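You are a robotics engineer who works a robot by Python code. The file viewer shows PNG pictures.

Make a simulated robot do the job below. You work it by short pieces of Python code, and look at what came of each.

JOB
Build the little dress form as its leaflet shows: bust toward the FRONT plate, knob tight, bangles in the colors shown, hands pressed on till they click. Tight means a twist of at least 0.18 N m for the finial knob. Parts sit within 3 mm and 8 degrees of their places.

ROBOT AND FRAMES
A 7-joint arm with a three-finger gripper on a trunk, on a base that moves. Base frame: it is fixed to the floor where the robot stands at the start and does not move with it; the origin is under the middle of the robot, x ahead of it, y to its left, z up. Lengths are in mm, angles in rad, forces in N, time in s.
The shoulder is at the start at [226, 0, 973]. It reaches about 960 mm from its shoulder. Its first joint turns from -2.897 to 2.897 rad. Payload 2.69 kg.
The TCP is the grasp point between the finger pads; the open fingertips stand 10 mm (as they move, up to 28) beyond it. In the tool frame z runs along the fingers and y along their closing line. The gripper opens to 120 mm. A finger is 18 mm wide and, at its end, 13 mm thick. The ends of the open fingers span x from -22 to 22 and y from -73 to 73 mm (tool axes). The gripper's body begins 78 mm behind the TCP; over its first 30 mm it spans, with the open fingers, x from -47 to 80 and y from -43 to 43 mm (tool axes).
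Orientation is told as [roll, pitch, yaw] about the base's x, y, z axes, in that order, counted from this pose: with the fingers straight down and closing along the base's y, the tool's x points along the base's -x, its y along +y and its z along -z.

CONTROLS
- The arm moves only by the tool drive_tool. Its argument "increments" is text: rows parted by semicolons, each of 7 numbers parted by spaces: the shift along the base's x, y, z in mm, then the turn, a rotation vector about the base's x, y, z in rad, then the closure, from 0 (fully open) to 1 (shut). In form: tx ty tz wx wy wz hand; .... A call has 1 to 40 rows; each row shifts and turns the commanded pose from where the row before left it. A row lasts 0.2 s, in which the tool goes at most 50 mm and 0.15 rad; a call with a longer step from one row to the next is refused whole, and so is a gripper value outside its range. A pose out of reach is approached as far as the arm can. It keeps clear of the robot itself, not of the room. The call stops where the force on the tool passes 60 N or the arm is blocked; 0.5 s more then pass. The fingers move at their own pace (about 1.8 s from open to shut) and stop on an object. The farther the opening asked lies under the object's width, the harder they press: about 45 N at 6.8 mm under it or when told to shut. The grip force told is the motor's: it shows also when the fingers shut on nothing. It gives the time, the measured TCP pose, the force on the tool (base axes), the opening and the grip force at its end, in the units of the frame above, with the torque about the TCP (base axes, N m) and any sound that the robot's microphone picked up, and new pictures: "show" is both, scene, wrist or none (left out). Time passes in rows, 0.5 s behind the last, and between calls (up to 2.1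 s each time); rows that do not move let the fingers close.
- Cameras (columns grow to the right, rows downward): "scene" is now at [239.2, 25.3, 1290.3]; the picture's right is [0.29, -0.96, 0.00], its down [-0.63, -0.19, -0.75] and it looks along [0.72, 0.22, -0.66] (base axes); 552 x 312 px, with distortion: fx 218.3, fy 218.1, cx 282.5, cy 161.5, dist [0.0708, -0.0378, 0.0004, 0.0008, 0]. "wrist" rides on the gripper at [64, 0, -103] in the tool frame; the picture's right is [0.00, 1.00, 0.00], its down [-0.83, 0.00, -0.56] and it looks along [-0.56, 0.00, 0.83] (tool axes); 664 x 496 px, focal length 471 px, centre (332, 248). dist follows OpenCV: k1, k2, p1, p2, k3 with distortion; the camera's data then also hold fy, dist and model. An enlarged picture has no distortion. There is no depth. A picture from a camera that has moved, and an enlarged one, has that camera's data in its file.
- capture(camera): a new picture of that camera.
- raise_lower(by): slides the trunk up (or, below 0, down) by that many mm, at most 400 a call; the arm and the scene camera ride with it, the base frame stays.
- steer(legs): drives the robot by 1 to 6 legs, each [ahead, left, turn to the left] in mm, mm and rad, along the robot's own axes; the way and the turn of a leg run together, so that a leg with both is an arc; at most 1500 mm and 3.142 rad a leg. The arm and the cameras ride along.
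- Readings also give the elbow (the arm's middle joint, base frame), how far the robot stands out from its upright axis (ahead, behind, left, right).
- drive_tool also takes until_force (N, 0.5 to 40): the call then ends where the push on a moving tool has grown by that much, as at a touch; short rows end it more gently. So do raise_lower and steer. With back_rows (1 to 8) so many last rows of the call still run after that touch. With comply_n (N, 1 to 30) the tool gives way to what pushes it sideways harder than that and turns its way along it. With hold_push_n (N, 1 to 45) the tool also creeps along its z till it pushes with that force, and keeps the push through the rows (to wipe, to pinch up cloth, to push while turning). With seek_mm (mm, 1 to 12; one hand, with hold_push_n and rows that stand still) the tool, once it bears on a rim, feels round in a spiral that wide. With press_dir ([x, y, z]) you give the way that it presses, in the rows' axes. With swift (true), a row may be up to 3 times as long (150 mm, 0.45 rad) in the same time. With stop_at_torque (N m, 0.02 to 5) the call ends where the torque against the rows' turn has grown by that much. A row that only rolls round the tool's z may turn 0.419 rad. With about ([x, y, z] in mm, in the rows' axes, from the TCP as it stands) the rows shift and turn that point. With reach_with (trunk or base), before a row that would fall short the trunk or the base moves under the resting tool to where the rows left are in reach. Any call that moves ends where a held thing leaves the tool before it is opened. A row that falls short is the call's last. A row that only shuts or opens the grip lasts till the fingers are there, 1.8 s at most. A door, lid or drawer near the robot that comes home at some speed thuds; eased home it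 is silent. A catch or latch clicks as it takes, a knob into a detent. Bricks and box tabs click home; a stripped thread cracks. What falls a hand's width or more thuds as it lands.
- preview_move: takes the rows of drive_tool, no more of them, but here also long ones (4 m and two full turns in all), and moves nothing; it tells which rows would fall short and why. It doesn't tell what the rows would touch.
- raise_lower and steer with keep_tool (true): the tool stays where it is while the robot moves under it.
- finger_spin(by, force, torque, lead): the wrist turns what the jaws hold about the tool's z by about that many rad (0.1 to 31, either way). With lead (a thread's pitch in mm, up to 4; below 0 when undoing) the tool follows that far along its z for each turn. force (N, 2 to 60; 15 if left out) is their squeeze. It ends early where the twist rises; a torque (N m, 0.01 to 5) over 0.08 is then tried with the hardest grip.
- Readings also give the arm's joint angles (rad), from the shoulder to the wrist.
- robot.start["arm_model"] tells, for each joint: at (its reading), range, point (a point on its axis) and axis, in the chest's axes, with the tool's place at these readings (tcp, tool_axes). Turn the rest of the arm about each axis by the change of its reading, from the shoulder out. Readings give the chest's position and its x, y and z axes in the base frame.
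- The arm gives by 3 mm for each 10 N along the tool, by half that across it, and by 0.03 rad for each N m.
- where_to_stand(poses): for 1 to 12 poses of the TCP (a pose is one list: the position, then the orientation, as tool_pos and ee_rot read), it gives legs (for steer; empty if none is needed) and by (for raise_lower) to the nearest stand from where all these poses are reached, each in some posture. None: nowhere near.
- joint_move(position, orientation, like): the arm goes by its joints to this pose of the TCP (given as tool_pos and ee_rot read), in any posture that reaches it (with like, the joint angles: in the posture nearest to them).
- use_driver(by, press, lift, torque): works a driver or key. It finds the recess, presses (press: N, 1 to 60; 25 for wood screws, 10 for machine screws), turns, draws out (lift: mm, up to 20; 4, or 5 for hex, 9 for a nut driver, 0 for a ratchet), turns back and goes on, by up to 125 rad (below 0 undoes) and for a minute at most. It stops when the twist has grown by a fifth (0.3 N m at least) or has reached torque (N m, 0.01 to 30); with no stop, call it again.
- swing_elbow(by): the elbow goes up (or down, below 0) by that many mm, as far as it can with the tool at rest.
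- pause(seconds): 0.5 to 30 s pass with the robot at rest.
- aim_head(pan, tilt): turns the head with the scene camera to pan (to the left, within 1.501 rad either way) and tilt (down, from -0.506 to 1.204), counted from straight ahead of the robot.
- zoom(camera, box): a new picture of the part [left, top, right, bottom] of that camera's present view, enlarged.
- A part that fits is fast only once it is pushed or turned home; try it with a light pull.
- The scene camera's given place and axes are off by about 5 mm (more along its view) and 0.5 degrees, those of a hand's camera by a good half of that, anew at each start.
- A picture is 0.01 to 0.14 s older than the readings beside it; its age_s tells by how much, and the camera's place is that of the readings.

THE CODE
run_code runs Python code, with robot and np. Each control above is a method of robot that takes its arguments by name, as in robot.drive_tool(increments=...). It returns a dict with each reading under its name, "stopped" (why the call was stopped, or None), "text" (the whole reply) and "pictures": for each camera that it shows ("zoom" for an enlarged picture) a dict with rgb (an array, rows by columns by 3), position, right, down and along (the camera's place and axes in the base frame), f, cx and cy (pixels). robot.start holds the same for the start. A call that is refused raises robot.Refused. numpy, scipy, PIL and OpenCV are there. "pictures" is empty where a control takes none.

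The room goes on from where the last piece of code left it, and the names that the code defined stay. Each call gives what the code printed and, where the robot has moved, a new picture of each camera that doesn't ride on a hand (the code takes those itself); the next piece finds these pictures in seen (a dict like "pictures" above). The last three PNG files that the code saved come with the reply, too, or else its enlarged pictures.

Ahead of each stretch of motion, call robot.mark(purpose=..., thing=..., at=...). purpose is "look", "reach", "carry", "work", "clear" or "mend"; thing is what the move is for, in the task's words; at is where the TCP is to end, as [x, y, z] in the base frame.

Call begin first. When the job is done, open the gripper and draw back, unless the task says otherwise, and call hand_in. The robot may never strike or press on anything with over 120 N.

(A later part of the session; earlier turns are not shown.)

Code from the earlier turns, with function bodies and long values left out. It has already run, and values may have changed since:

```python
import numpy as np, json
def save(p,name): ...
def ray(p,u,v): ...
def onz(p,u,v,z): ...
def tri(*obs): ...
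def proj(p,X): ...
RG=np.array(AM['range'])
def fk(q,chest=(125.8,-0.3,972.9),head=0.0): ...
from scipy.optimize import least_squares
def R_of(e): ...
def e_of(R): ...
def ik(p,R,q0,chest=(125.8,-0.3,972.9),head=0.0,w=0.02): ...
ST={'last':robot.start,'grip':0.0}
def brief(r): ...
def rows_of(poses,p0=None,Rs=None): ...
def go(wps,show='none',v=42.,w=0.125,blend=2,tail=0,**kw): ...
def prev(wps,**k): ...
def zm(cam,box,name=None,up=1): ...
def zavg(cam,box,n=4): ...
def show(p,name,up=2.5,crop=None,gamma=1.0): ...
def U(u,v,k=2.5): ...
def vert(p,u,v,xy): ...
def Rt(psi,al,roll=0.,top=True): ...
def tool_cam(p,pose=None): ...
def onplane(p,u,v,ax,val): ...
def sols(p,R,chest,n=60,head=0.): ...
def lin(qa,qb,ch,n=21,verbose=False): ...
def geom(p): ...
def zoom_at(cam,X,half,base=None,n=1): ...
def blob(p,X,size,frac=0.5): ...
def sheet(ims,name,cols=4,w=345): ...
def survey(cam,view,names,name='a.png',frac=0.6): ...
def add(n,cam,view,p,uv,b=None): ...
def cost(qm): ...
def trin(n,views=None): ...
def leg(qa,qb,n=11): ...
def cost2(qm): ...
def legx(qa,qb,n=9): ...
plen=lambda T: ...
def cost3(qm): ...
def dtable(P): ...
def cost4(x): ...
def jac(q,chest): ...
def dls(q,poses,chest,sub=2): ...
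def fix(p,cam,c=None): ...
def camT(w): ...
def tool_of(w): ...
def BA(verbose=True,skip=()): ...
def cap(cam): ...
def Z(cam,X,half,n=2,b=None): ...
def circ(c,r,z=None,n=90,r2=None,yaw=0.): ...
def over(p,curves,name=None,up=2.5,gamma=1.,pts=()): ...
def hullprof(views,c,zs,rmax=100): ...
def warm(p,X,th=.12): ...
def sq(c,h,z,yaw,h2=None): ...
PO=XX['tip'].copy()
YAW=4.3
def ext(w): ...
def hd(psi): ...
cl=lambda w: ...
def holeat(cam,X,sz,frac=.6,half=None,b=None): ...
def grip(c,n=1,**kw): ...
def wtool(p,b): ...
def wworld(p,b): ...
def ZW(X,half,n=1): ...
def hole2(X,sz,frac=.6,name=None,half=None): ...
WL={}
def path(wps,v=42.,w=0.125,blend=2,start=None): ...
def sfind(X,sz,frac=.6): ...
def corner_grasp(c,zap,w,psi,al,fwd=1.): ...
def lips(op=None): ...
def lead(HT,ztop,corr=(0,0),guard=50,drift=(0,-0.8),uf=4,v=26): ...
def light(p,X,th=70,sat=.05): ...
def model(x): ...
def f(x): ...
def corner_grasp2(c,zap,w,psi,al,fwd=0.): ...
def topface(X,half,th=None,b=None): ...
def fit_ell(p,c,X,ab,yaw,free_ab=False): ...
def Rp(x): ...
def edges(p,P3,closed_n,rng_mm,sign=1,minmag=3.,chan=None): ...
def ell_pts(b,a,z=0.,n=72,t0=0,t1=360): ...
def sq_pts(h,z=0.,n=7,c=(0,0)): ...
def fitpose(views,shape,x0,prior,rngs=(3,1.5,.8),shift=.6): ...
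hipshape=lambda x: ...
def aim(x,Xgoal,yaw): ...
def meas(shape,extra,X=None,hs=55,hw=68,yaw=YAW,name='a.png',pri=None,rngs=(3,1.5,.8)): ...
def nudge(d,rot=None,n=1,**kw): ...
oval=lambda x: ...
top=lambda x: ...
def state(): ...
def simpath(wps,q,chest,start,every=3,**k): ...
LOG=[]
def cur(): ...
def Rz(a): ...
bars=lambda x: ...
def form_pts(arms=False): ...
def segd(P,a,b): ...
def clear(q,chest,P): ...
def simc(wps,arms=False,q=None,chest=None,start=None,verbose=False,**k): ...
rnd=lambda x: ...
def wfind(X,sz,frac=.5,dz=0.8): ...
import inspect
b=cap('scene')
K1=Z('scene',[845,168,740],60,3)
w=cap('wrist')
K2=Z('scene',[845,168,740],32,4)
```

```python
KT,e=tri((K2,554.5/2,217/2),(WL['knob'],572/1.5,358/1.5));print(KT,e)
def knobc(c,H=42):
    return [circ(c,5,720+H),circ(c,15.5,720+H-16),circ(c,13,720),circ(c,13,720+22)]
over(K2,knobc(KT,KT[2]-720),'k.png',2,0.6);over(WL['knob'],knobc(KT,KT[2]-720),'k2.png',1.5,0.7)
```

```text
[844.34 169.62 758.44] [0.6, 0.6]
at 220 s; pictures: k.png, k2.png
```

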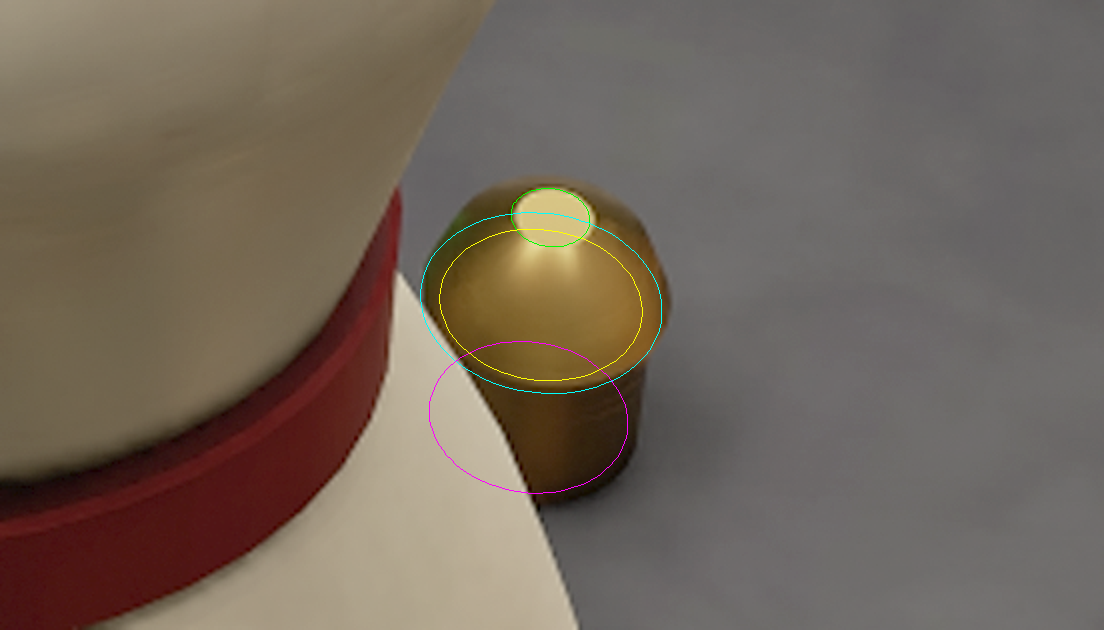

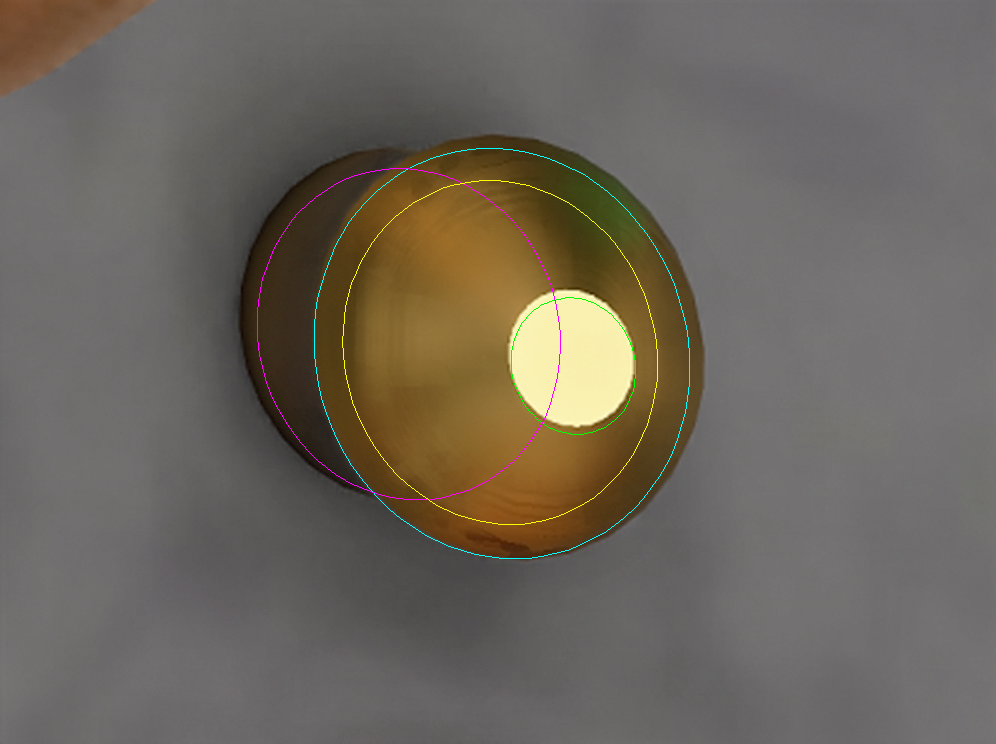

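```python
print(RG)
q0,c0=state();t0,R0=cur()
KN=np.array([843.6,169.4,720.])
def zmax(ch,R=Rt(0,0),q=q0):
    ps=[(np.array([PO[0],PO[1],z]),R,0) for z in np.arange(1150,1215,0.5)]
    out=dls(q,ps,ch)
    ok=[p[0][2] for (q_,e),p in zip(out,ps) if e<0.4]
    return (max(ok) if ok else None),out[len(ok)-1][0]
for sx,sy in[(288,72),(330,72),(345,40),(345,72),(345,100),(345,130)]:
    ch=np.array([sx-100,sy,1039.2]);print((sx,sy),zmax(ch))
    for psi in(0,):
        wps=[([PO[0]+75,PO[1]-10,1165],Rt(0,0),cl(64)),([815,165,1120],Rt(psi,0),None),([KN[0],KN[1],900],Rt(psi,0),None),([KN[0],KN[1],753],None,None)]
        qs=dls(q0,[(t0,R0,0)],ch)[-1][0]
        simc(wps,q=qs,chest=ch)
```

```text
[[-2.86  2.86]
 [-1.15  2.16]
 [-2.57  2.57]
 [ 0.03  2.57]
 [-2.86  2.86]
 [-2.01  2.01]
 [-3.    3.  ]]
(288, 72) (np.float64(1193.5), array([ 0.65,  2.16, -1.01,  1.6 , -0.89,  2.01,  1.29]))
rows 16 min clearance {'upper': 145, 'fore': 40, 'wrist': 54, 'cam': 99} max ik err 0.2 end q [ 0.6   1.54 -1.66  1.54 -1.6   1.48  0.95] elbow [ 605. -101. 1024.]
(330, 72) (np.float64(1197.0), array([ 0.69,  2.16, -0.92,  1.7 , -0.82,  2.01,  1.39]))
rows 16 min clearance {'upper': 145, 'fore': 53, 'wrist': 54, 'cam': 99} max ik err 0.2 end q [ 0.67  1.54 -1.67  1.71 -1.62  1.48  1.05] elbow [ 634. -123. 1024.]
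(345, 40) (np.float64(1197.0), array([ 0.59,  2.16, -0.92,  1.7 , -0.82,  2.01,  1.49]))
rows 16 min clearance {'upper': 152, 'fore': 59, 'wrist': 54, 'cam': 99} max ik err 0.2 end q [ 0.61  1.56 -1.69  1.74 -1.61  1.46  1.13] elbow [ 659. -139. 1030.]
(345, 72) (np.float64(1198.0), array([ 0.7 ,  2.16, -0.89,  1.74, -0.79,  2.01,  1.43]))
rows 16 min clearance {'upper': 142, 'fore': 56, 'wrist': 54, 'cam': 99} max ik err 0.2 end q [ 0.69  1.54 -1.67  1.77 -1.62  1.48  1.08] elbow [ 644. -130. 1024.]
(345, 100) (np.float64(1199.5), array([ 0.8 ,  2.16, -0.86,  1.76, -0.77,  2.01,  1.37]))
rows 16 min clearance {'upper': 132, 'fore': 52, 'wrist': 54, 'cam': 99} max ik err 0.2 end q [ 0.76  1.51 -1.65  1.79 -1.65  1.51  1.03] elbow [ 630. -121. 1014.]
(345, 130) (np.float64(1200.0), array([ 0.91,  2.16, -0.84,  1.78, -0.75,  2.01,  1.29]))
rows 16 min clearance {'upper': 125, 'fore': 46, 'wrist': 54, 'cam': 99} max ik err 0.2 end q [ 0.82  1.5  -1.64  1.8  -1.66  1.52  0.98] elbow [ 614. -110. 1010.]
at 220 s; pictures: none, as the robot has not moved
```

```python
robot.mark(purpose='clear',thing='cap',at=[690,217,1180])
grip(cl(64))
robot.mark(purpose='reach',thing='finial knob',at=[843.6,169.4,753])
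go([([655,219,1178],None,cl(64),25),([715,210,1176],None,None),([785,150,1120],None,cl(56))])
r=brief(robot.steer(legs=[[57,28,0]]))
w=cap('wrist');show(w,'w.png',1.5)
```

```text
t 221.1 pos [650.3, 218.2, 1163.3] rot [0.0, 0.002, 3.137] F [-0.2, -0.1, 0.5] T [0.02, -0.04, 0.02] open 64.1 gf 0.1 
 q [0.677, 2.126, -1.028, 1.689, -0.901, 1.955, 1.312] elbow [540.8, -89.6, 1244.7] chest [188.0, 71.7, 1039.3] stopped None
  >> mean force: [0.01, -0.08, 0.25]
  >> joints allow a turn about the tool's z of: [1.571, -4.363]
t 223.1 pos [785.7, 149.9, 1120.9] rot [0.005, 0.004, 3.14] F [-0.9, 0.8, -0.7] T [0.0, 0.0, -0.01] open 56.0 gf 0.0 
 q [0.648, 2.019, -1.213, 1.408, -1.157, 1.963, 0.93] elbow [567.0, -89.9, 1205.7] chest [188.0, 71.8, 1039.3] stopped None
  >> joints allow a turn about the tool's z of: [2.094, -3.84]
t 224.3 pos [842.4, 178.3, 1120.7] rot [0.005, 0.004, 3.141] F [0.6, 0.8, -0.5] T [-0.01, 0.04, -0.03] open 56.0 gf 0.0 
 q [0.648, 2.019, -1.213, 1.408, -1.157, 1.963, 0.932] elbow [621.0, -65.3, 1206.1] chest [245.9, 100.9, 1037.2] stopped None
at 224 s; pictures: scene, w.png
```

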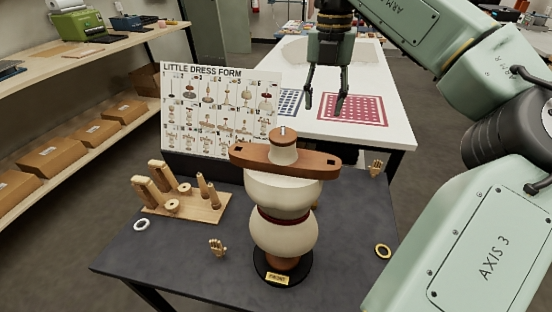

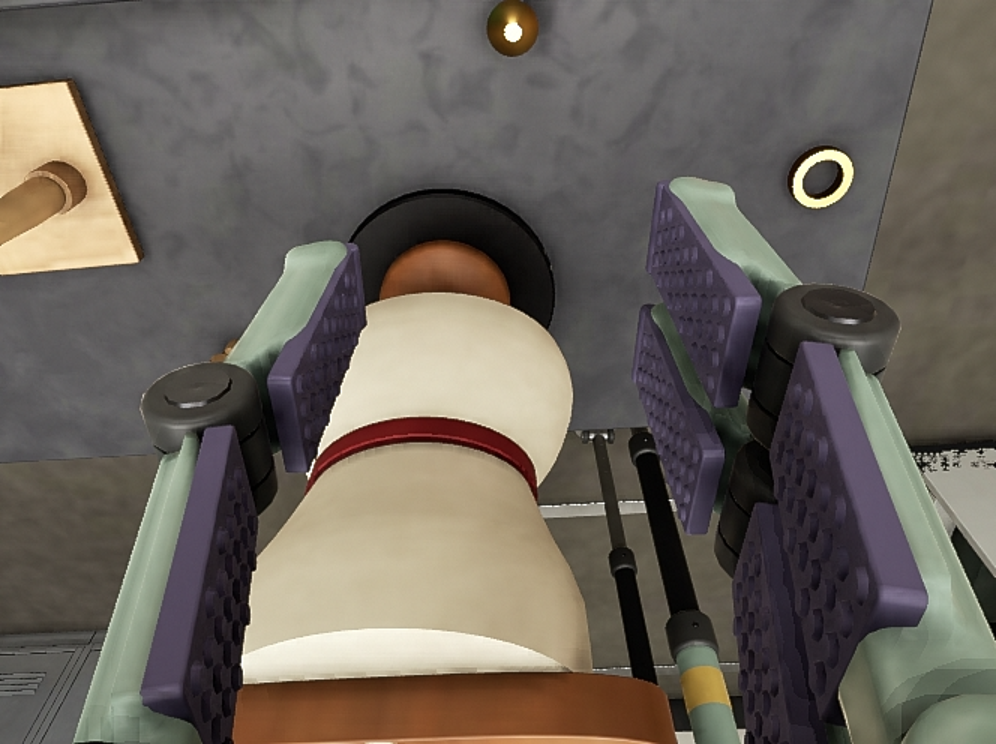

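```python
GW1=ZW([744,-53,728],40,2)
ST5=Z('scene',[PO[0],PO[1],1145],35,3)
over(ST5,[circ(PO,4,1157),circ(PO,23.5,1141)],'st.png',2)
simc([([KN[0],KN[1],950],Rt(0,0),None),([KN[0],KN[1],800],None,None)])
go([([KN[0],KN[1],950],Rt(0,0),None),([KN[0],KN[1],803],None,None)])
KW=ZW([KN[0],KN[1],745],30,2)
def knobc(c,z0=720):
    return [circ(c,5,z0+40),circ(c,16,z0+24),circ(c,13.5,z0)]
over(KW,knobc(KN),'k.png',1.5,0.7)
w=cap('wrist');show(w,'w.png',1.5)
```

```text
Traceback (most recent call last):
  File "code101", line 1, in <module>
    GW1=ZW([744,-53,728],40,2)
  File "code34", line 11, in ZW
    return wworld(Z('wrist',tw+Rw@R.T@(np.array(X)-t),half,n,b),b)
                  ~^^^^^^^^^^^^^^^^^^^^^^^^^^^^^^^^^^^^^^^^^^^^
  File "code29", line 36, in Z
    p=zavg(cam,[max(0,u-h),max(0,v-h),min(W,u+h),min(H,v+h)],n);q=fix(p,cam);q['raw']=geom(p);q['cam']=cam;return q
  File "code7", line 2, in zavg
    ps=[robot.zoom(camera=cam,box=[float(b) for b in box])['pictures']['zoom'] for i in range(n)]
        ~~~~~~~~~~^^^^^^^^^^^^^^^^^^^^^^^^^^^^^^^^^^^^^^^^
Refused: -66.10109787175068 is not a number from 0 to 496
at 224 s; pictures: none, as the robot has not moved
```

```python
w=cap('wrist');print(w['position'],w['along'],cur(),tool_of(w))
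wf=wworld(fix(w,'wrist'),w)
print('gold',onz(wf,822/1.5,178/1.5,729),'knob',onz(wf,512/1.5,32/1.5,760))
s=cap('scene');sf=fix(s,'scene');print(onz(sf,383,251,729),onz(sf,141,224,729),onz(sf,217,256,720))
```

```text
[ 905.1  177.8 1224.6] [-0.55 -0.01 -0.83] (array([ 842.4,  178.3, 1120.7]), array([[-1.  ,  0.01,  0.  ],
       [ 0.01,  1.  , -0.  ],
       [-0.  , -0.  , -1.  ]])) (array([ 841.61,  175.28, 1120.75]), array([[ 1.  , -0.  ,  0.  ],
       [-0.  , -1.  , -0.01],
       [ 0.  ,  0.01, -1.  ]]))
gold [942.89 402.89 729.  ] knob [843.46 182.49 760.  ]
[745.66 -52.5  729.  ] [614.13 677.93 729.  ] [593.72 398.87 720.  ]
at 224 s; pictures: none, as the robot has not moved
```

```python
R0=np.diag([-1.,1.,-1.]);ST['pt']=None
import types
used=set()
for k,v in list(globals().items()):
    if isinstance(v,types.FunctionType):
        def names(c):
            s=set(c.co_names)
            for x in c.co_consts:
                if isinstance(x,types.CodeType): s|=names(x)
            return s
        used|={n for n in names(v.__code__) if n in globals() and not isinstance(globals()[n],(types.FunctionType,types.ModuleType,type))}
print(sorted(used))
print(cur(),LOG[-1])
w=cap('wrist');wf=wworld(fix(w,'wrist'),w)
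print('gold',onz(wf,822/1.5,178/1.5,729),'knob',onz(wf,512/1.5,32/1.5,760))
```

```text
['AM', 'AX', 'CAL', 'D', 'EXT', 'FEAT', 'HT', 'Hc', 'LOG', 'MR', 'MT', 'OBS', 'PO', 'PRI', 'PT', 'Q0', 'R0', 'RG', 'ST', 'YAW', 'chU', 'qc', 'qf', 'rng', 'robot', 'x', 'zs', 'zz']
(array([ 842.4,  178.3, 1120.7]), array([[ 1.  , -0.  ,  0.  ],
       [-0.  , -1.  , -0.01],
       [ 0.  ,  0.01, -1.  ]])) (array([ 842.4,  178.3, 1120.7]), array([[ 1.  , -0.  ,  0.  ],
       [-0.  , -1.  , -0.01],
       [ 0.  ,  0.  , -1.  ]]), array([ 841.61,  175.28, 1120.75]), array([[ 1.  , -0.  ,  0.  ],
       [-0.  , -1.  , -0.01],
       [ 0.  ,  0.01, -1.  ]]))
gold [746.66 -51.7  729.  ] knob [844.14 170.63 760.  ]
at 224 s; pictures: none, as the robot has not moved
```

```python
GW1=ZW([746,-52,728],40,2)
ST5=Z('scene',[PO[0],PO[1],1145],35,3)
over(ST5,[circ(PO,4,1157),circ(PO,23.5,1141)],'st.png',2)
KN=np.array([843.9,170.,720.])
wps=[([KN[0],KN[1],950],Rt(0,0),None),([KN[0],KN[1],803],None,None)]
simc(wps)
go(wps)
KW=ZW([KN[0],KN[1],745],30,2)
def knobc(c,z0=720):
    return [circ(c,5,z0+40),circ(c,16,z0+24),circ(c,13.5,z0)]
over(KW,knobc(KN),'k.png',1.5,0.7)
w=cap('wrist');show(w,'w.png',1.5)
```

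```text
rows 10 min clearance {'upper': 118, 'fore': 53, 'wrist': 70, 'cam': 171} max ik err 0.2 end q [ 0.76  1.61 -1.6   1.8  -1.54  1.54  1.04] elbow [ 631. -122. 1049.]
t 226.8 pos [843.9, 172.0, 805.7] rot [-0.001, 0.003, -3.142] F [0.1, -0.4, -0.3] T [0.0, 0.02, -0.03] open 56.0 gf 0.1 
 q [0.763, 1.618, -1.599, 1.798, -1.532, 1.532, 1.04] elbow [631.6, -121.3, 1051.8] chest [245.8, 100.9, 1036.8] stopped None
  >> joints allow a turn about the tool's z of: [1.92, -4.014]
at 227 s; pictures: scene, st.png, k.png, w.png
```

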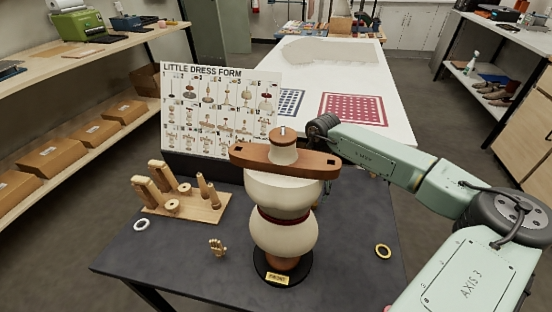

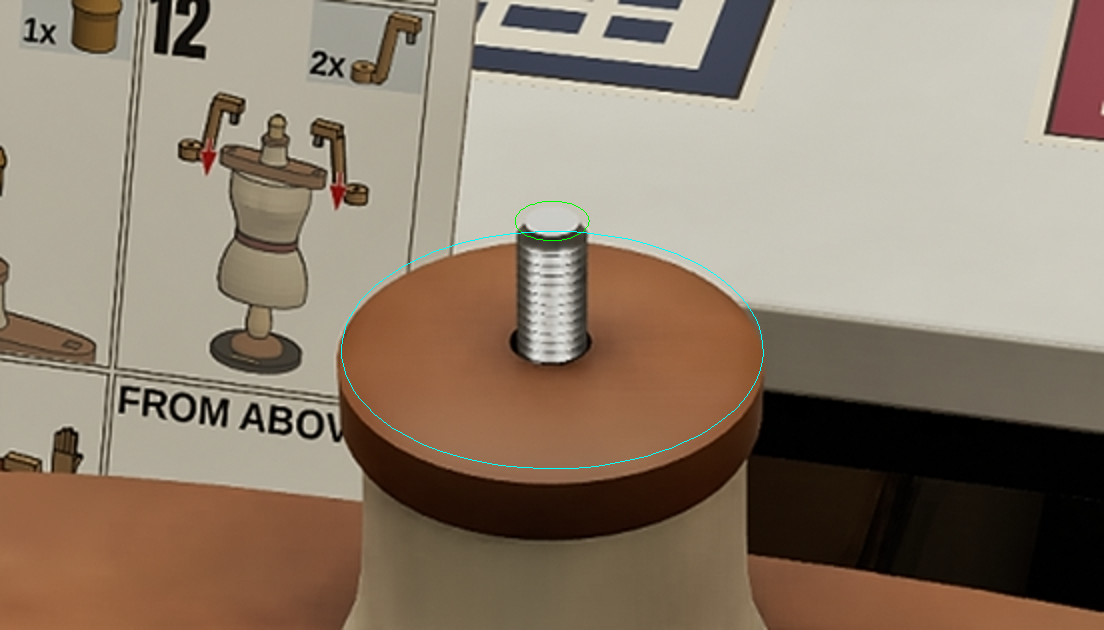

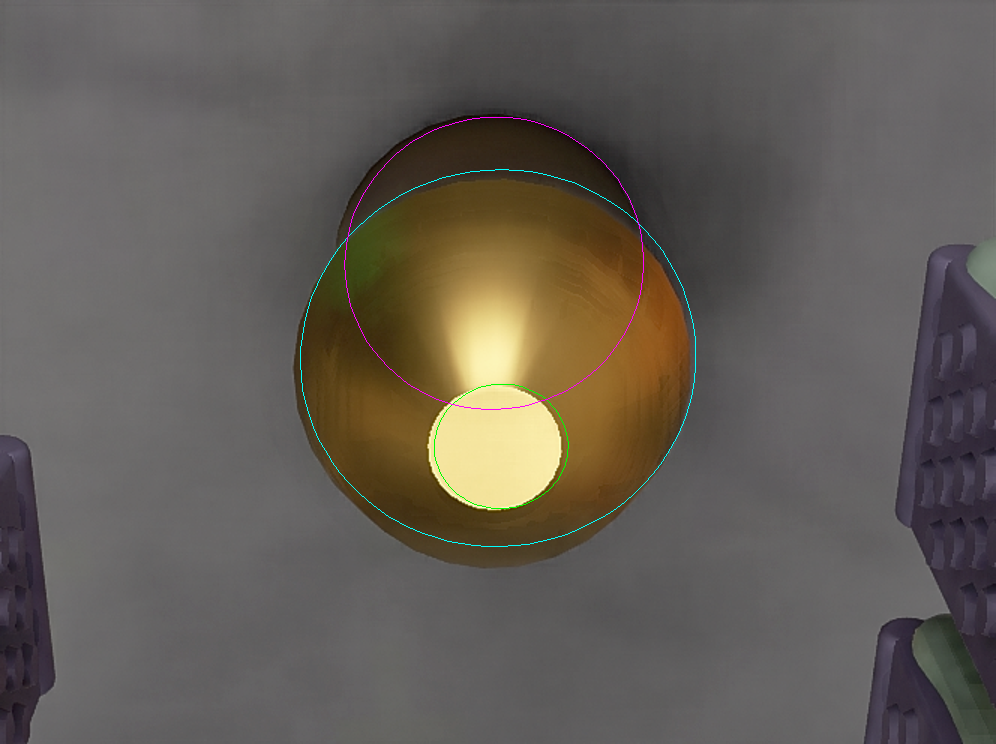

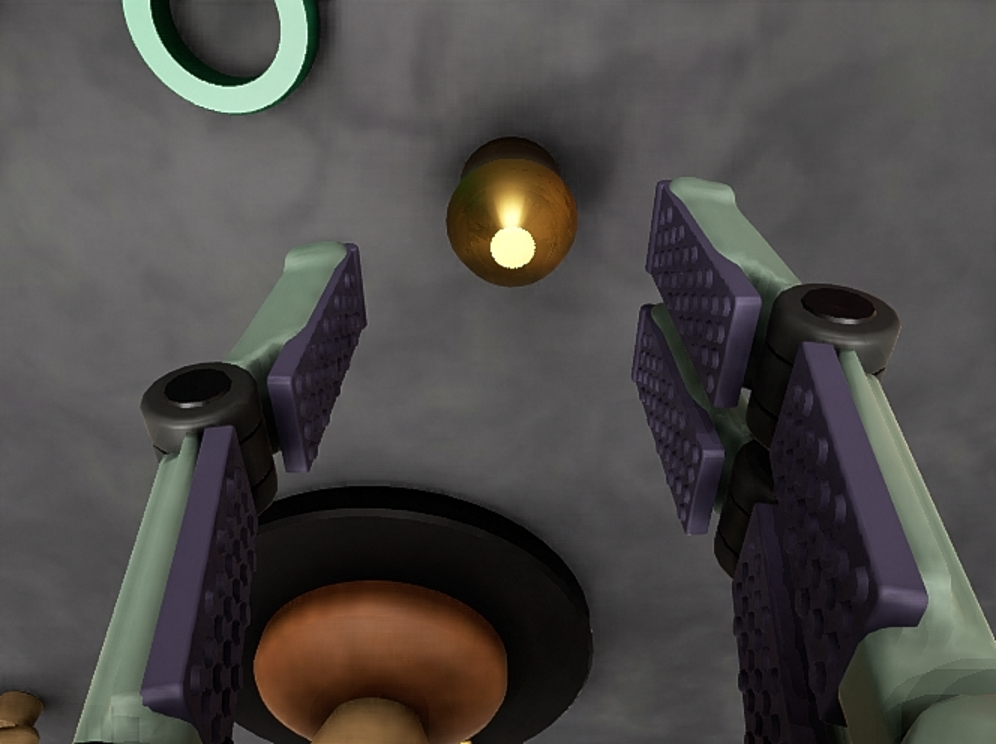

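```python
GR1=ZW([890,235,728],30,2) if False else None
go([([843.9,169.5,752.5],Rt(0,0),cl(48))],v=25,tail=1)
grip(cl(23))
KG=ZW([KN[0],KN[1],745],26,2);over(KG,knobc([843.9,170.4]),'k.png',1.5,0.7)
print(cur())
```

```text
t 228.3 pos [844.9, 169.7, 751.0] rot [0.002, -0.001, -3.141] F [0.7, -0.2, -0.3] T [-0.01, 0.0, -0.02] open 48.0 gf 0.1 
 q [0.763, 1.553, -1.684, 1.787, -1.611, 1.464, 1.033] elbow [631.6, -121.4, 1026.9] chest [245.8, 100.9, 1036.8] stopped None
  >> joints allow a turn about the tool's z of: [1.92, -4.014]
t 229.5 pos [844.8, 169.8, 750.9] rot [0.002, 0.0, -3.141] F [0.5, -0.1, 0.8] T [0.02, -0.02, 0.0] open 29.9 gf 34.1 
 q [0.763, 1.553, -1.686, 1.787, -1.613, 1.463, 1.035] elbow [631.6, -121.4, 1026.9] chest [245.8, 100.9, 1036.8] stopped None
  >> mean force: [-0.24, -0.06, 0.02]
  >> joints allow a turn about the tool's z of: [1.92, -4.014]
(array([844.8, 169.8, 750.9]), array([[ 1., -0.,  0.],
       [-0., -1., -0.],
       [ 0.,  0., -1.]]))
at 230 s; pictures: scene, k.png
```

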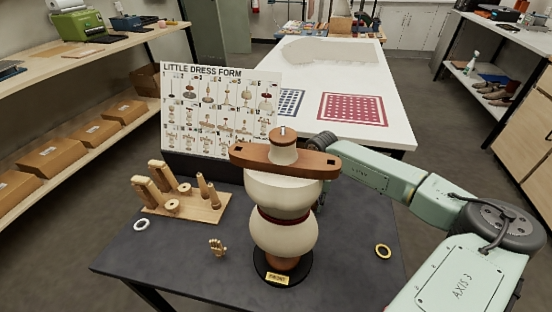

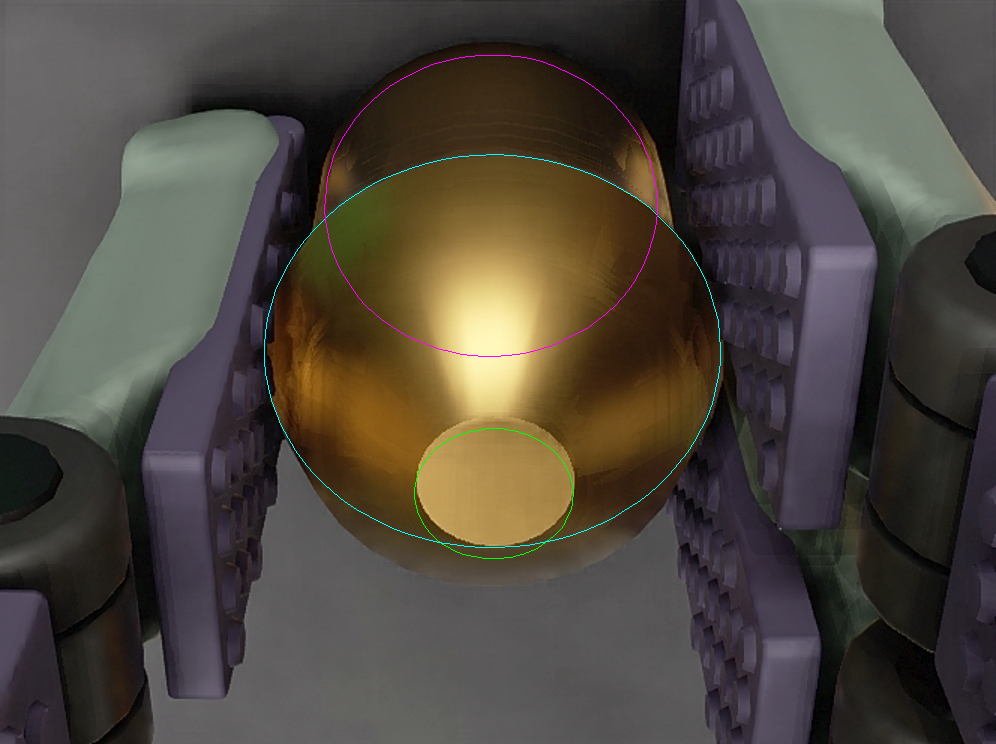

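```python
robot.mark(purpose='carry',thing='finial knob',at=[650.3,216.7,1186])
wps=[([843,168,800],None,None,30),([830,160,1000],None,None),([775,145,1150],None,None),([690,165,1187],None,None,35),([664,198,1191],None,None,20)]
simc(wps);prev(wps)
go(wps,tail=1)
KS=Z('scene',[655,208,1165],40,3)
t,R=cur();kb=t+[0,0.6,-30.5]
over(KS,[circ(PO,4,1157),circ(kb,13.7),circ(kb,16,kb[2]+26)],'st.png',2)
w=cap('wrist');show(w,'w.png',1.5)
```

```text
rows 18 min clearance {'upper': 137, 'fore': 53, 'wrist': 64, 'cam': 126} max ik err 0.2 end q [ 0.87  2.16 -0.88  1.76 -0.78  1.99  1.29] elbow [ 551. -100. 1256.]
18 every row is in reach
t 233.6 pos [660.8, 197.1, 1192.3] rot [0.002, -0.001, -3.141] F [0.6, -0.5, -1.0] T [-0.01, 0.01, -0.04] open 29.9 gf 33.5 
 q [0.883, 2.159, -0.881, 1.77, -0.78, 1.993, 1.286] elbow [549.6, -104.8, 1256.9] chest [246.6, 100.7, 1038.3] stopped None
  >> joints allow a turn about the tool's z of: [1.571, -4.189]
at 234 s; pictures: scene, st.png, w.png
```

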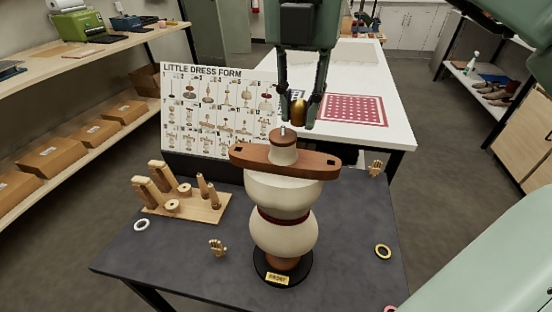

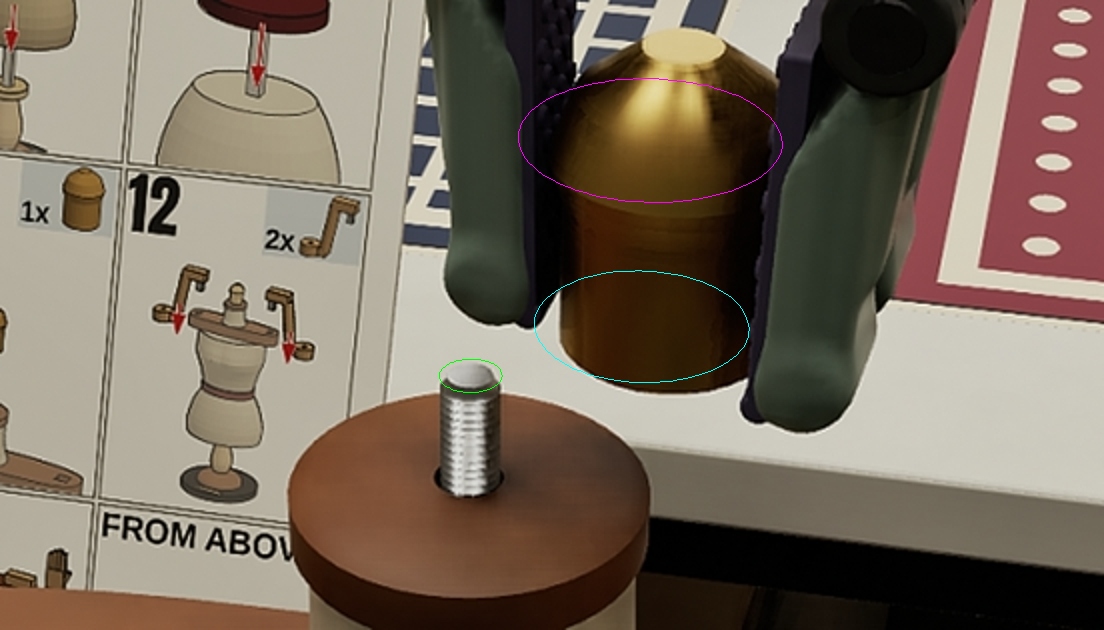

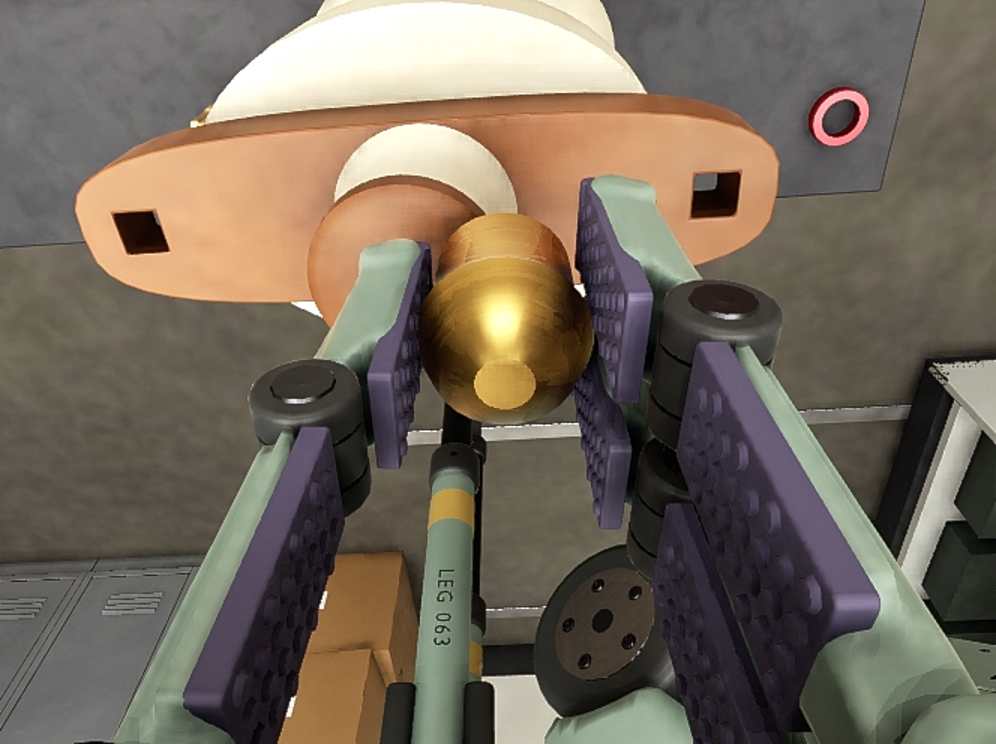

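```python
KWz=ZW(t+[0,0,-22],42,2)
hl=[PO[:2]+85*hd(94.3)[:2],PO[:2]-85*hd(94.3)[:2]]
HS=[Z('scene',[*h,1094.5],16,3) for h in hl];HWz=[ZW([*h,1094.5],16,2) for h in hl]
ims=[over(p,[sq([*h,1094.5],6.5,1094.5,YAW)],None,1) for p,h in zip(HS+HWz,hl+hl)]
sheet(ims,'h.png',2,600)
over(KWz,[circ(PO,23.5,1139.5),circ(kb,13.7),circ(kb,16,kb[2]+26),circ(kb,5,kb[2]+40)],'k.png',2)
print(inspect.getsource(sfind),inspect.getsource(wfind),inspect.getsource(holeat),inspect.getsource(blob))
```

```text
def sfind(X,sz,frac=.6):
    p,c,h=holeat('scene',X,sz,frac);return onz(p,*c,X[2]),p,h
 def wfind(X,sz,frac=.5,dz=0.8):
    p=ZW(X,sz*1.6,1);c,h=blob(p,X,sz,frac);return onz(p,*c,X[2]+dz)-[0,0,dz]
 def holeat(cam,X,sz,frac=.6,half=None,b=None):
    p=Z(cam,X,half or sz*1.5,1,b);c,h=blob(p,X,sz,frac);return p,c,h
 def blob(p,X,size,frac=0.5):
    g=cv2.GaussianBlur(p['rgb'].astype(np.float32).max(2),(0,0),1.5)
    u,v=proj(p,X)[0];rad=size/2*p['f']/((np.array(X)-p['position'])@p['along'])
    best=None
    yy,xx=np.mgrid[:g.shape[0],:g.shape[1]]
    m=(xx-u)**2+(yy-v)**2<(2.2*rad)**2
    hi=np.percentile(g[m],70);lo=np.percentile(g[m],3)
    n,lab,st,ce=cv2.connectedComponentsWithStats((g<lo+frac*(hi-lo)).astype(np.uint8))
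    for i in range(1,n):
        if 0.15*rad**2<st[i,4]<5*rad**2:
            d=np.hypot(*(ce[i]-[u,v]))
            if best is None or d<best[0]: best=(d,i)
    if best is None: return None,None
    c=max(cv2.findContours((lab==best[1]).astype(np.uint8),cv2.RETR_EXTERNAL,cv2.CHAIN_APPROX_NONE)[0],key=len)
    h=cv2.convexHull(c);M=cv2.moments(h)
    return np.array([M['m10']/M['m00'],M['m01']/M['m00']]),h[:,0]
at 234 s; pictures: h.png, k.png
```

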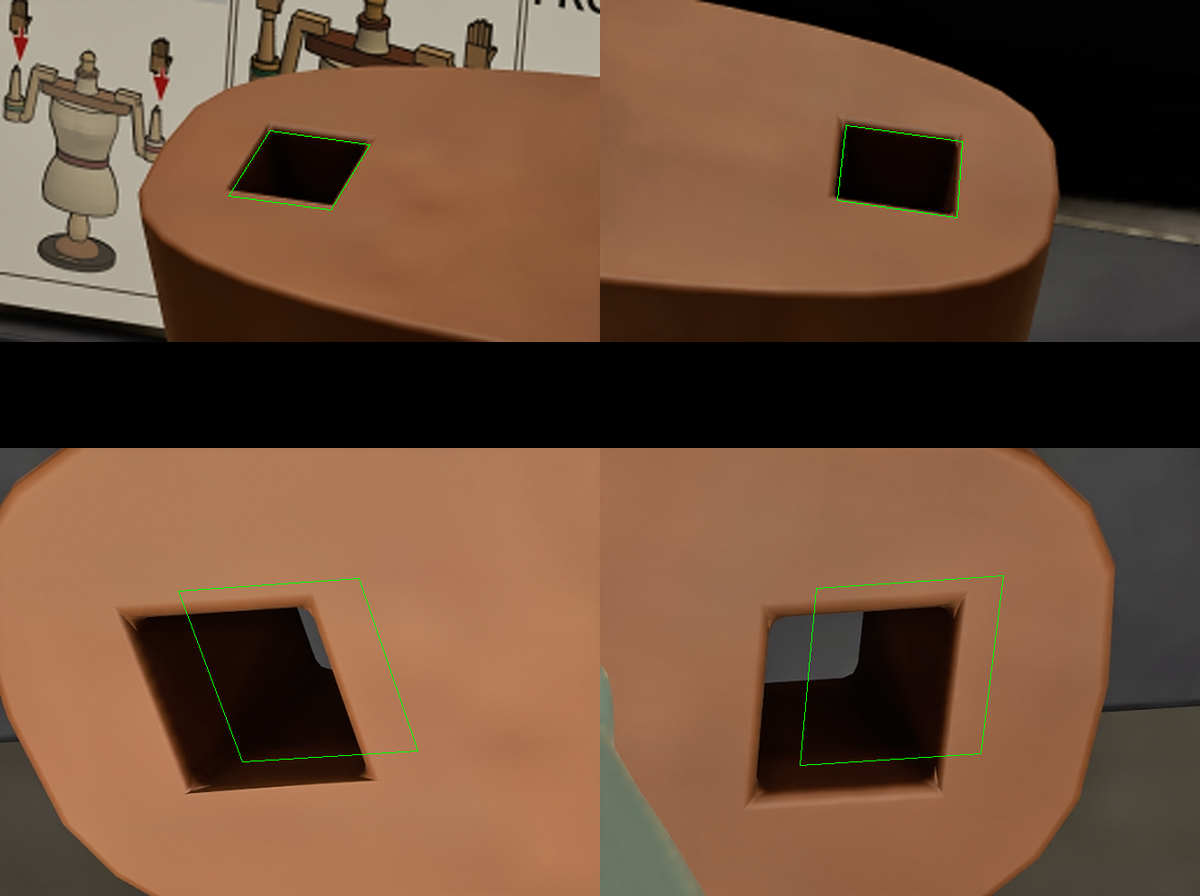

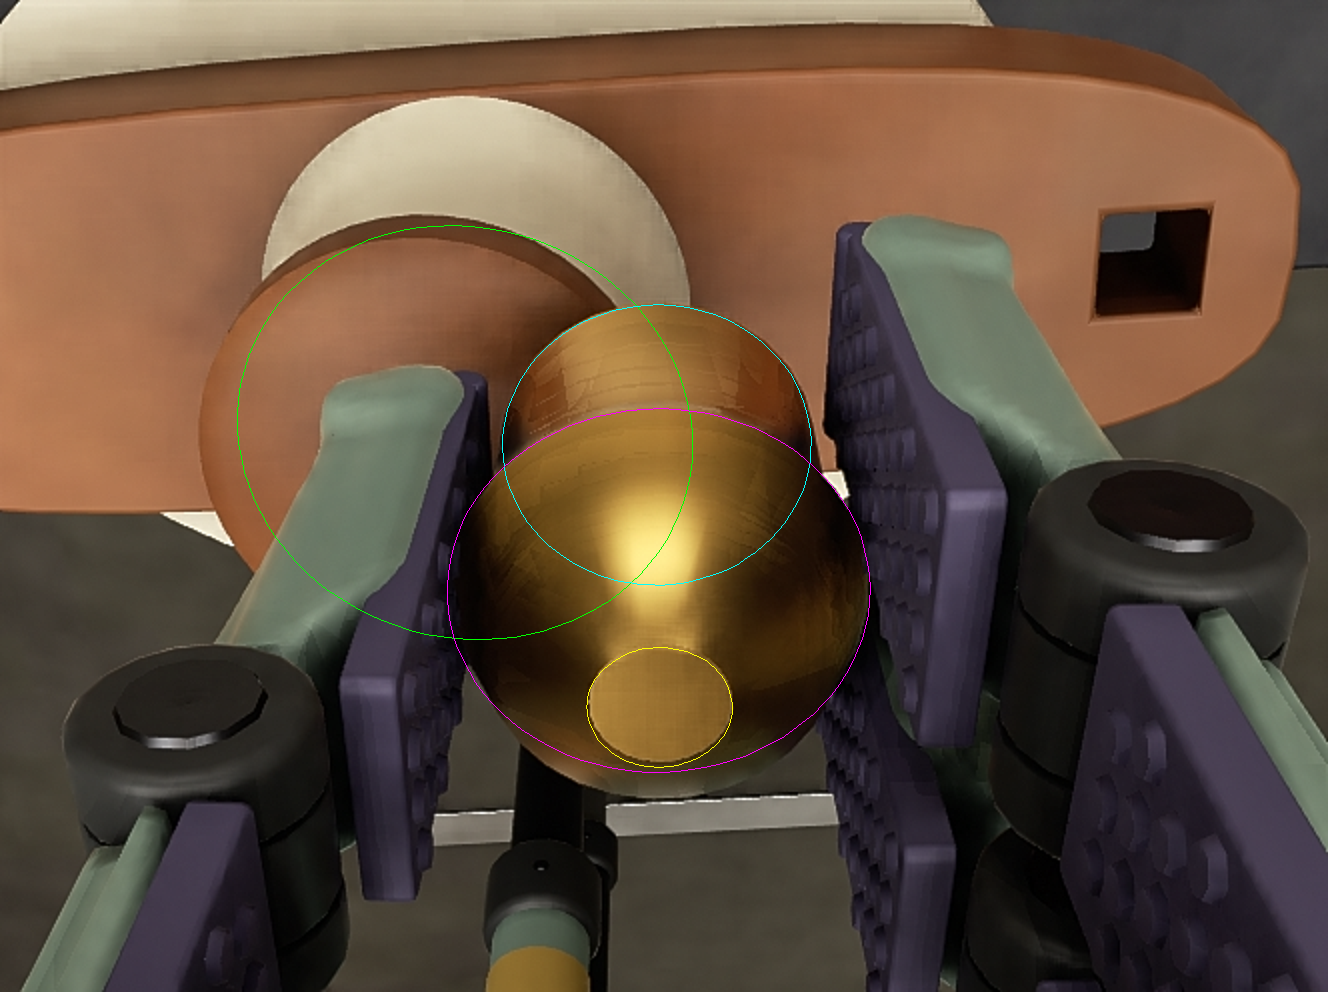

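```python
s1_=552/600;s2_=664/600
HL=onz(HS[0],301*s1_-.5,165*s1_-.5,1094.5);HR=onz(HS[1],297.5*s1_-.5,167*s1_-.5,1094.5);print(HL,HR,(HL+HR)/2,np.linalg.norm(HL-HR),np.degrees(np.arctan2(*(HL-HR)[[1,0]])))
def rayres(p,u,v,X):
    o,d=ray(p,u,v);x=np.array(X)-o;return x-d*(x@d)
tip=onz(KS,470/2-.25,375/2-.25,1157);print('tip',tip)
def f(d):
    return np.r_[rayres(HWz[0],247*s2_-.5,245*s2_-.5,HL-d),rayres(HWz[1],255*s2_-.5,252*s2_-.5,HR-d),1.5*rayres(KS,684/2-.25,47/2-.25,kb+[0,0,40]+d)]
so=least_squares(f,np.zeros(3));print(so.x,so.fun);dd=so.x
print('knob bottom',kb+dd,'needed',np.r_[tip[:2],1157]-(kb+dd))
```

```text
[ 644.99  302.49 1094.5 ] [ 657.29  133.01 1094.5 ] [ 651.14  217.75 1094.5 ] 169.9212669913039 94.15126470184109
tip [ 650.39  217.42 1157.  ]
[ 1.76 -3.07 -2.43] [-0.01  0.44  0.24  0.05 -0.09  0.01  0.03  0.23  0.17]
knob bottom [ 662.56  194.63 1159.37] needed [-12.17  22.79  -2.37]
at 234 s; pictures: none, as the robot has not moved
```

```python
r=nudge([-12.2,22.8,0.3],n=3,until_force=4)
def knobpos(guess):
    t,R=cur();kb=t+R@np.array([0,-0.6,30.5])
    KS=Z('scene',guess+np.array([0,0,15]),30,3)
    W=[ZW(h-dd,14,1) for h in(HL,HR)]
    return t,kb,KS,W
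t,kb,KS,HWz=knobpos(np.array([PO[0],PO[1],1159.]))
over(KS,[circ(tip,4,1157),circ(kb+dd,13.7),circ(kb+dd,5,kb[2]+dd[2]+40),circ(tip,13.7,1159.3)],'st.png',2.4)
sheet([over(p,[sq(h-dd,7.2,h[2]-dd[2],YAW)],None,1) for p,h in zip(HWz,(HL,HR))],'h.png',2,664)
print(kb+dd)
```

```text
t 235.2 pos [650.6, 219.6, 1191.9] rot [0.002, -0.001, -3.141] F [-0.1, 0.6, -0.2] T [0.02, -0.03, 0.01] open 29.9 gf 34.1 
 q [0.813, 2.161, -0.871, 1.775, -0.77, 1.995, 1.368] elbow [565.1, -85.4, 1257.6] chest [244.5, 100.1, 1037.7] stopped None
  >> joints allow a turn about the tool's z of: [1.571, -4.363]
[ 652.32  217.09 1158.97]
at 235 s; pictures: scene, st.png, h.png
```

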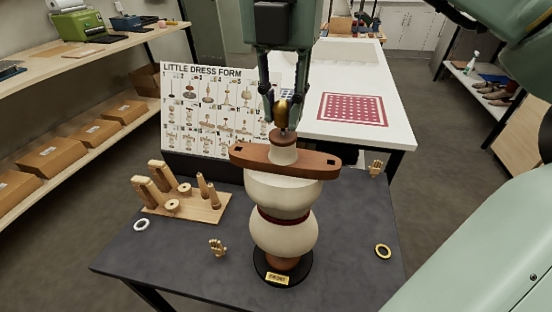

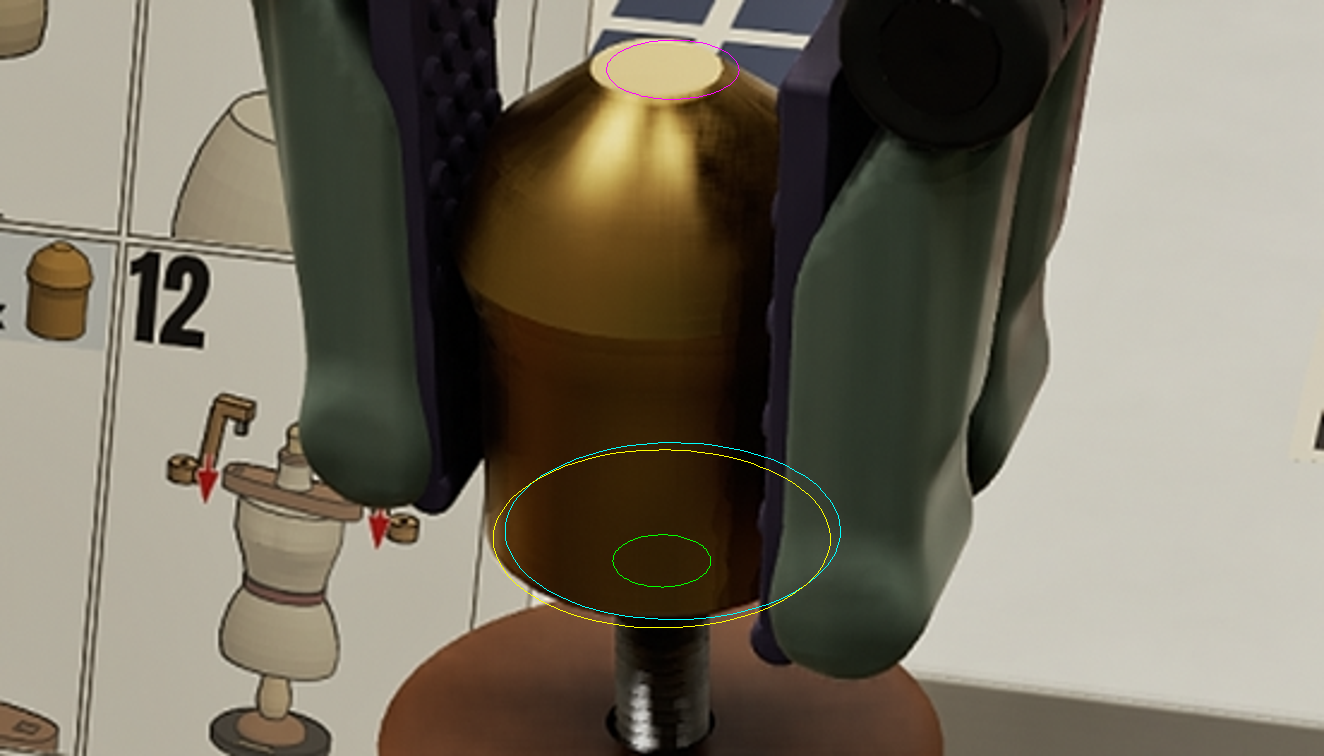

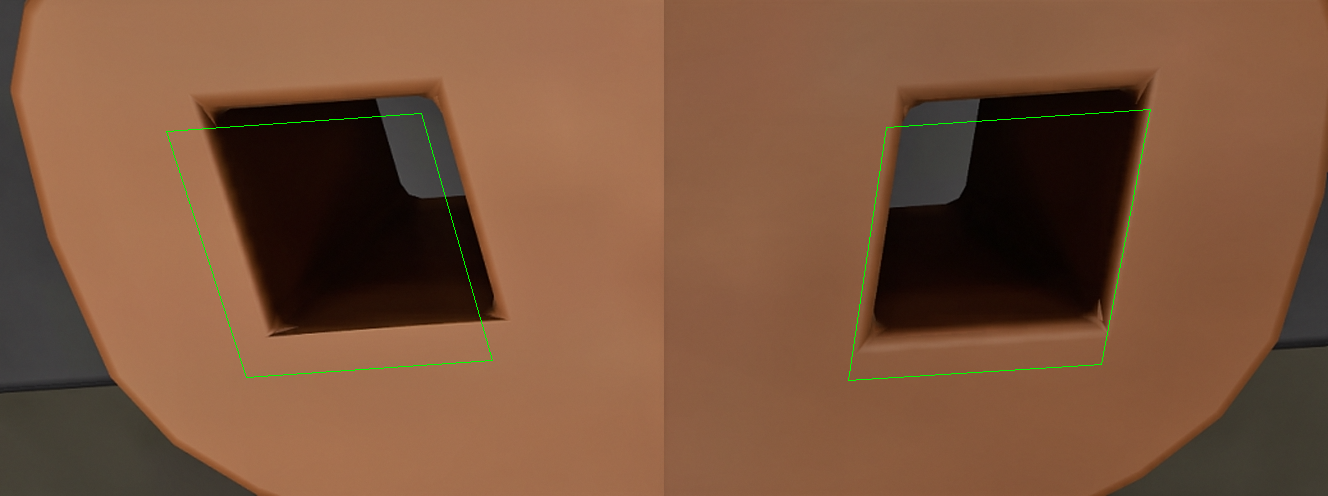

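```python
def diag(c):
    a,b,c_,d=[np.array(x,float) for x in c];s=np.linalg.solve(np.c_[c_-a,b-d],b-a)[0];return a+s*(c_-a)
cL=diag([(192,96),(442,77),(510,320),(267,337)]);cR=diag([(897,89),(1158,70),(1108,332),(856,351)])-[664,0]
def f(d):
    return np.r_[rayres(HWz[0],*cL,HL-d),rayres(HWz[1],*cR,HR-d),1.5*rayres(KS,656/2.4-.3,69/2.4-.3,kb+[0,0,40]+d)]
so=least_squares(f,np.zeros(3));print(so.x,so.fun);dd=so.x
print('knob bottom',kb+dd,'needed',np.r_[tip[:2],1157]-(kb+dd))
```

```text
[-0.07 -2.29 -1.51] [-0.03  0.42  0.19  0.15 -0.35  0.1   0.08  0.05  0.19]
knob bottom [ 650.49  217.87 1159.89] needed [-0.1  -0.44 -2.89]
at 235 s; pictures: none, as the robot has not moved
```

```python
r=robot.drive_tool(increments='; '.join(['0 -0.3 -2 0 0 0 %.4f'%ST['grip']]+['0 0 -2 0 0 0 %.4f'%ST['grip']]*7),until_force=4);brief(r)
t,kb,KS,HWz=knobpos(np.array([PO[0],PO[1],1152.]))
over(KS,[circ(tip,4,1157),circ(kb+dd,13.7),circ(kb+dd,5,kb[2]+dd[2]+40)],'st.png',2.4);print(kb+dd)
```

```text
t 236.9 pos [650.2, 218.6, 1178.3] rot [0.002, 0.001, 3.142] F [1.5, -1.7, 3.0] T [-0.05, 0.03, 0.04] open 29.9 gf 34.3 
 q [0.824, 2.143, -0.881, 1.817, -0.78, 1.969, 1.377] elbow [565.9, -92.1, 1252.4] chest [244.5, 100.0, 1037.8] stopped None
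  >> joints allow a turn about the tool's z of: [1.571, -4.363]
[ 650.1   216.23 1146.37]
at 237 s; pictures: scene, st.png
```

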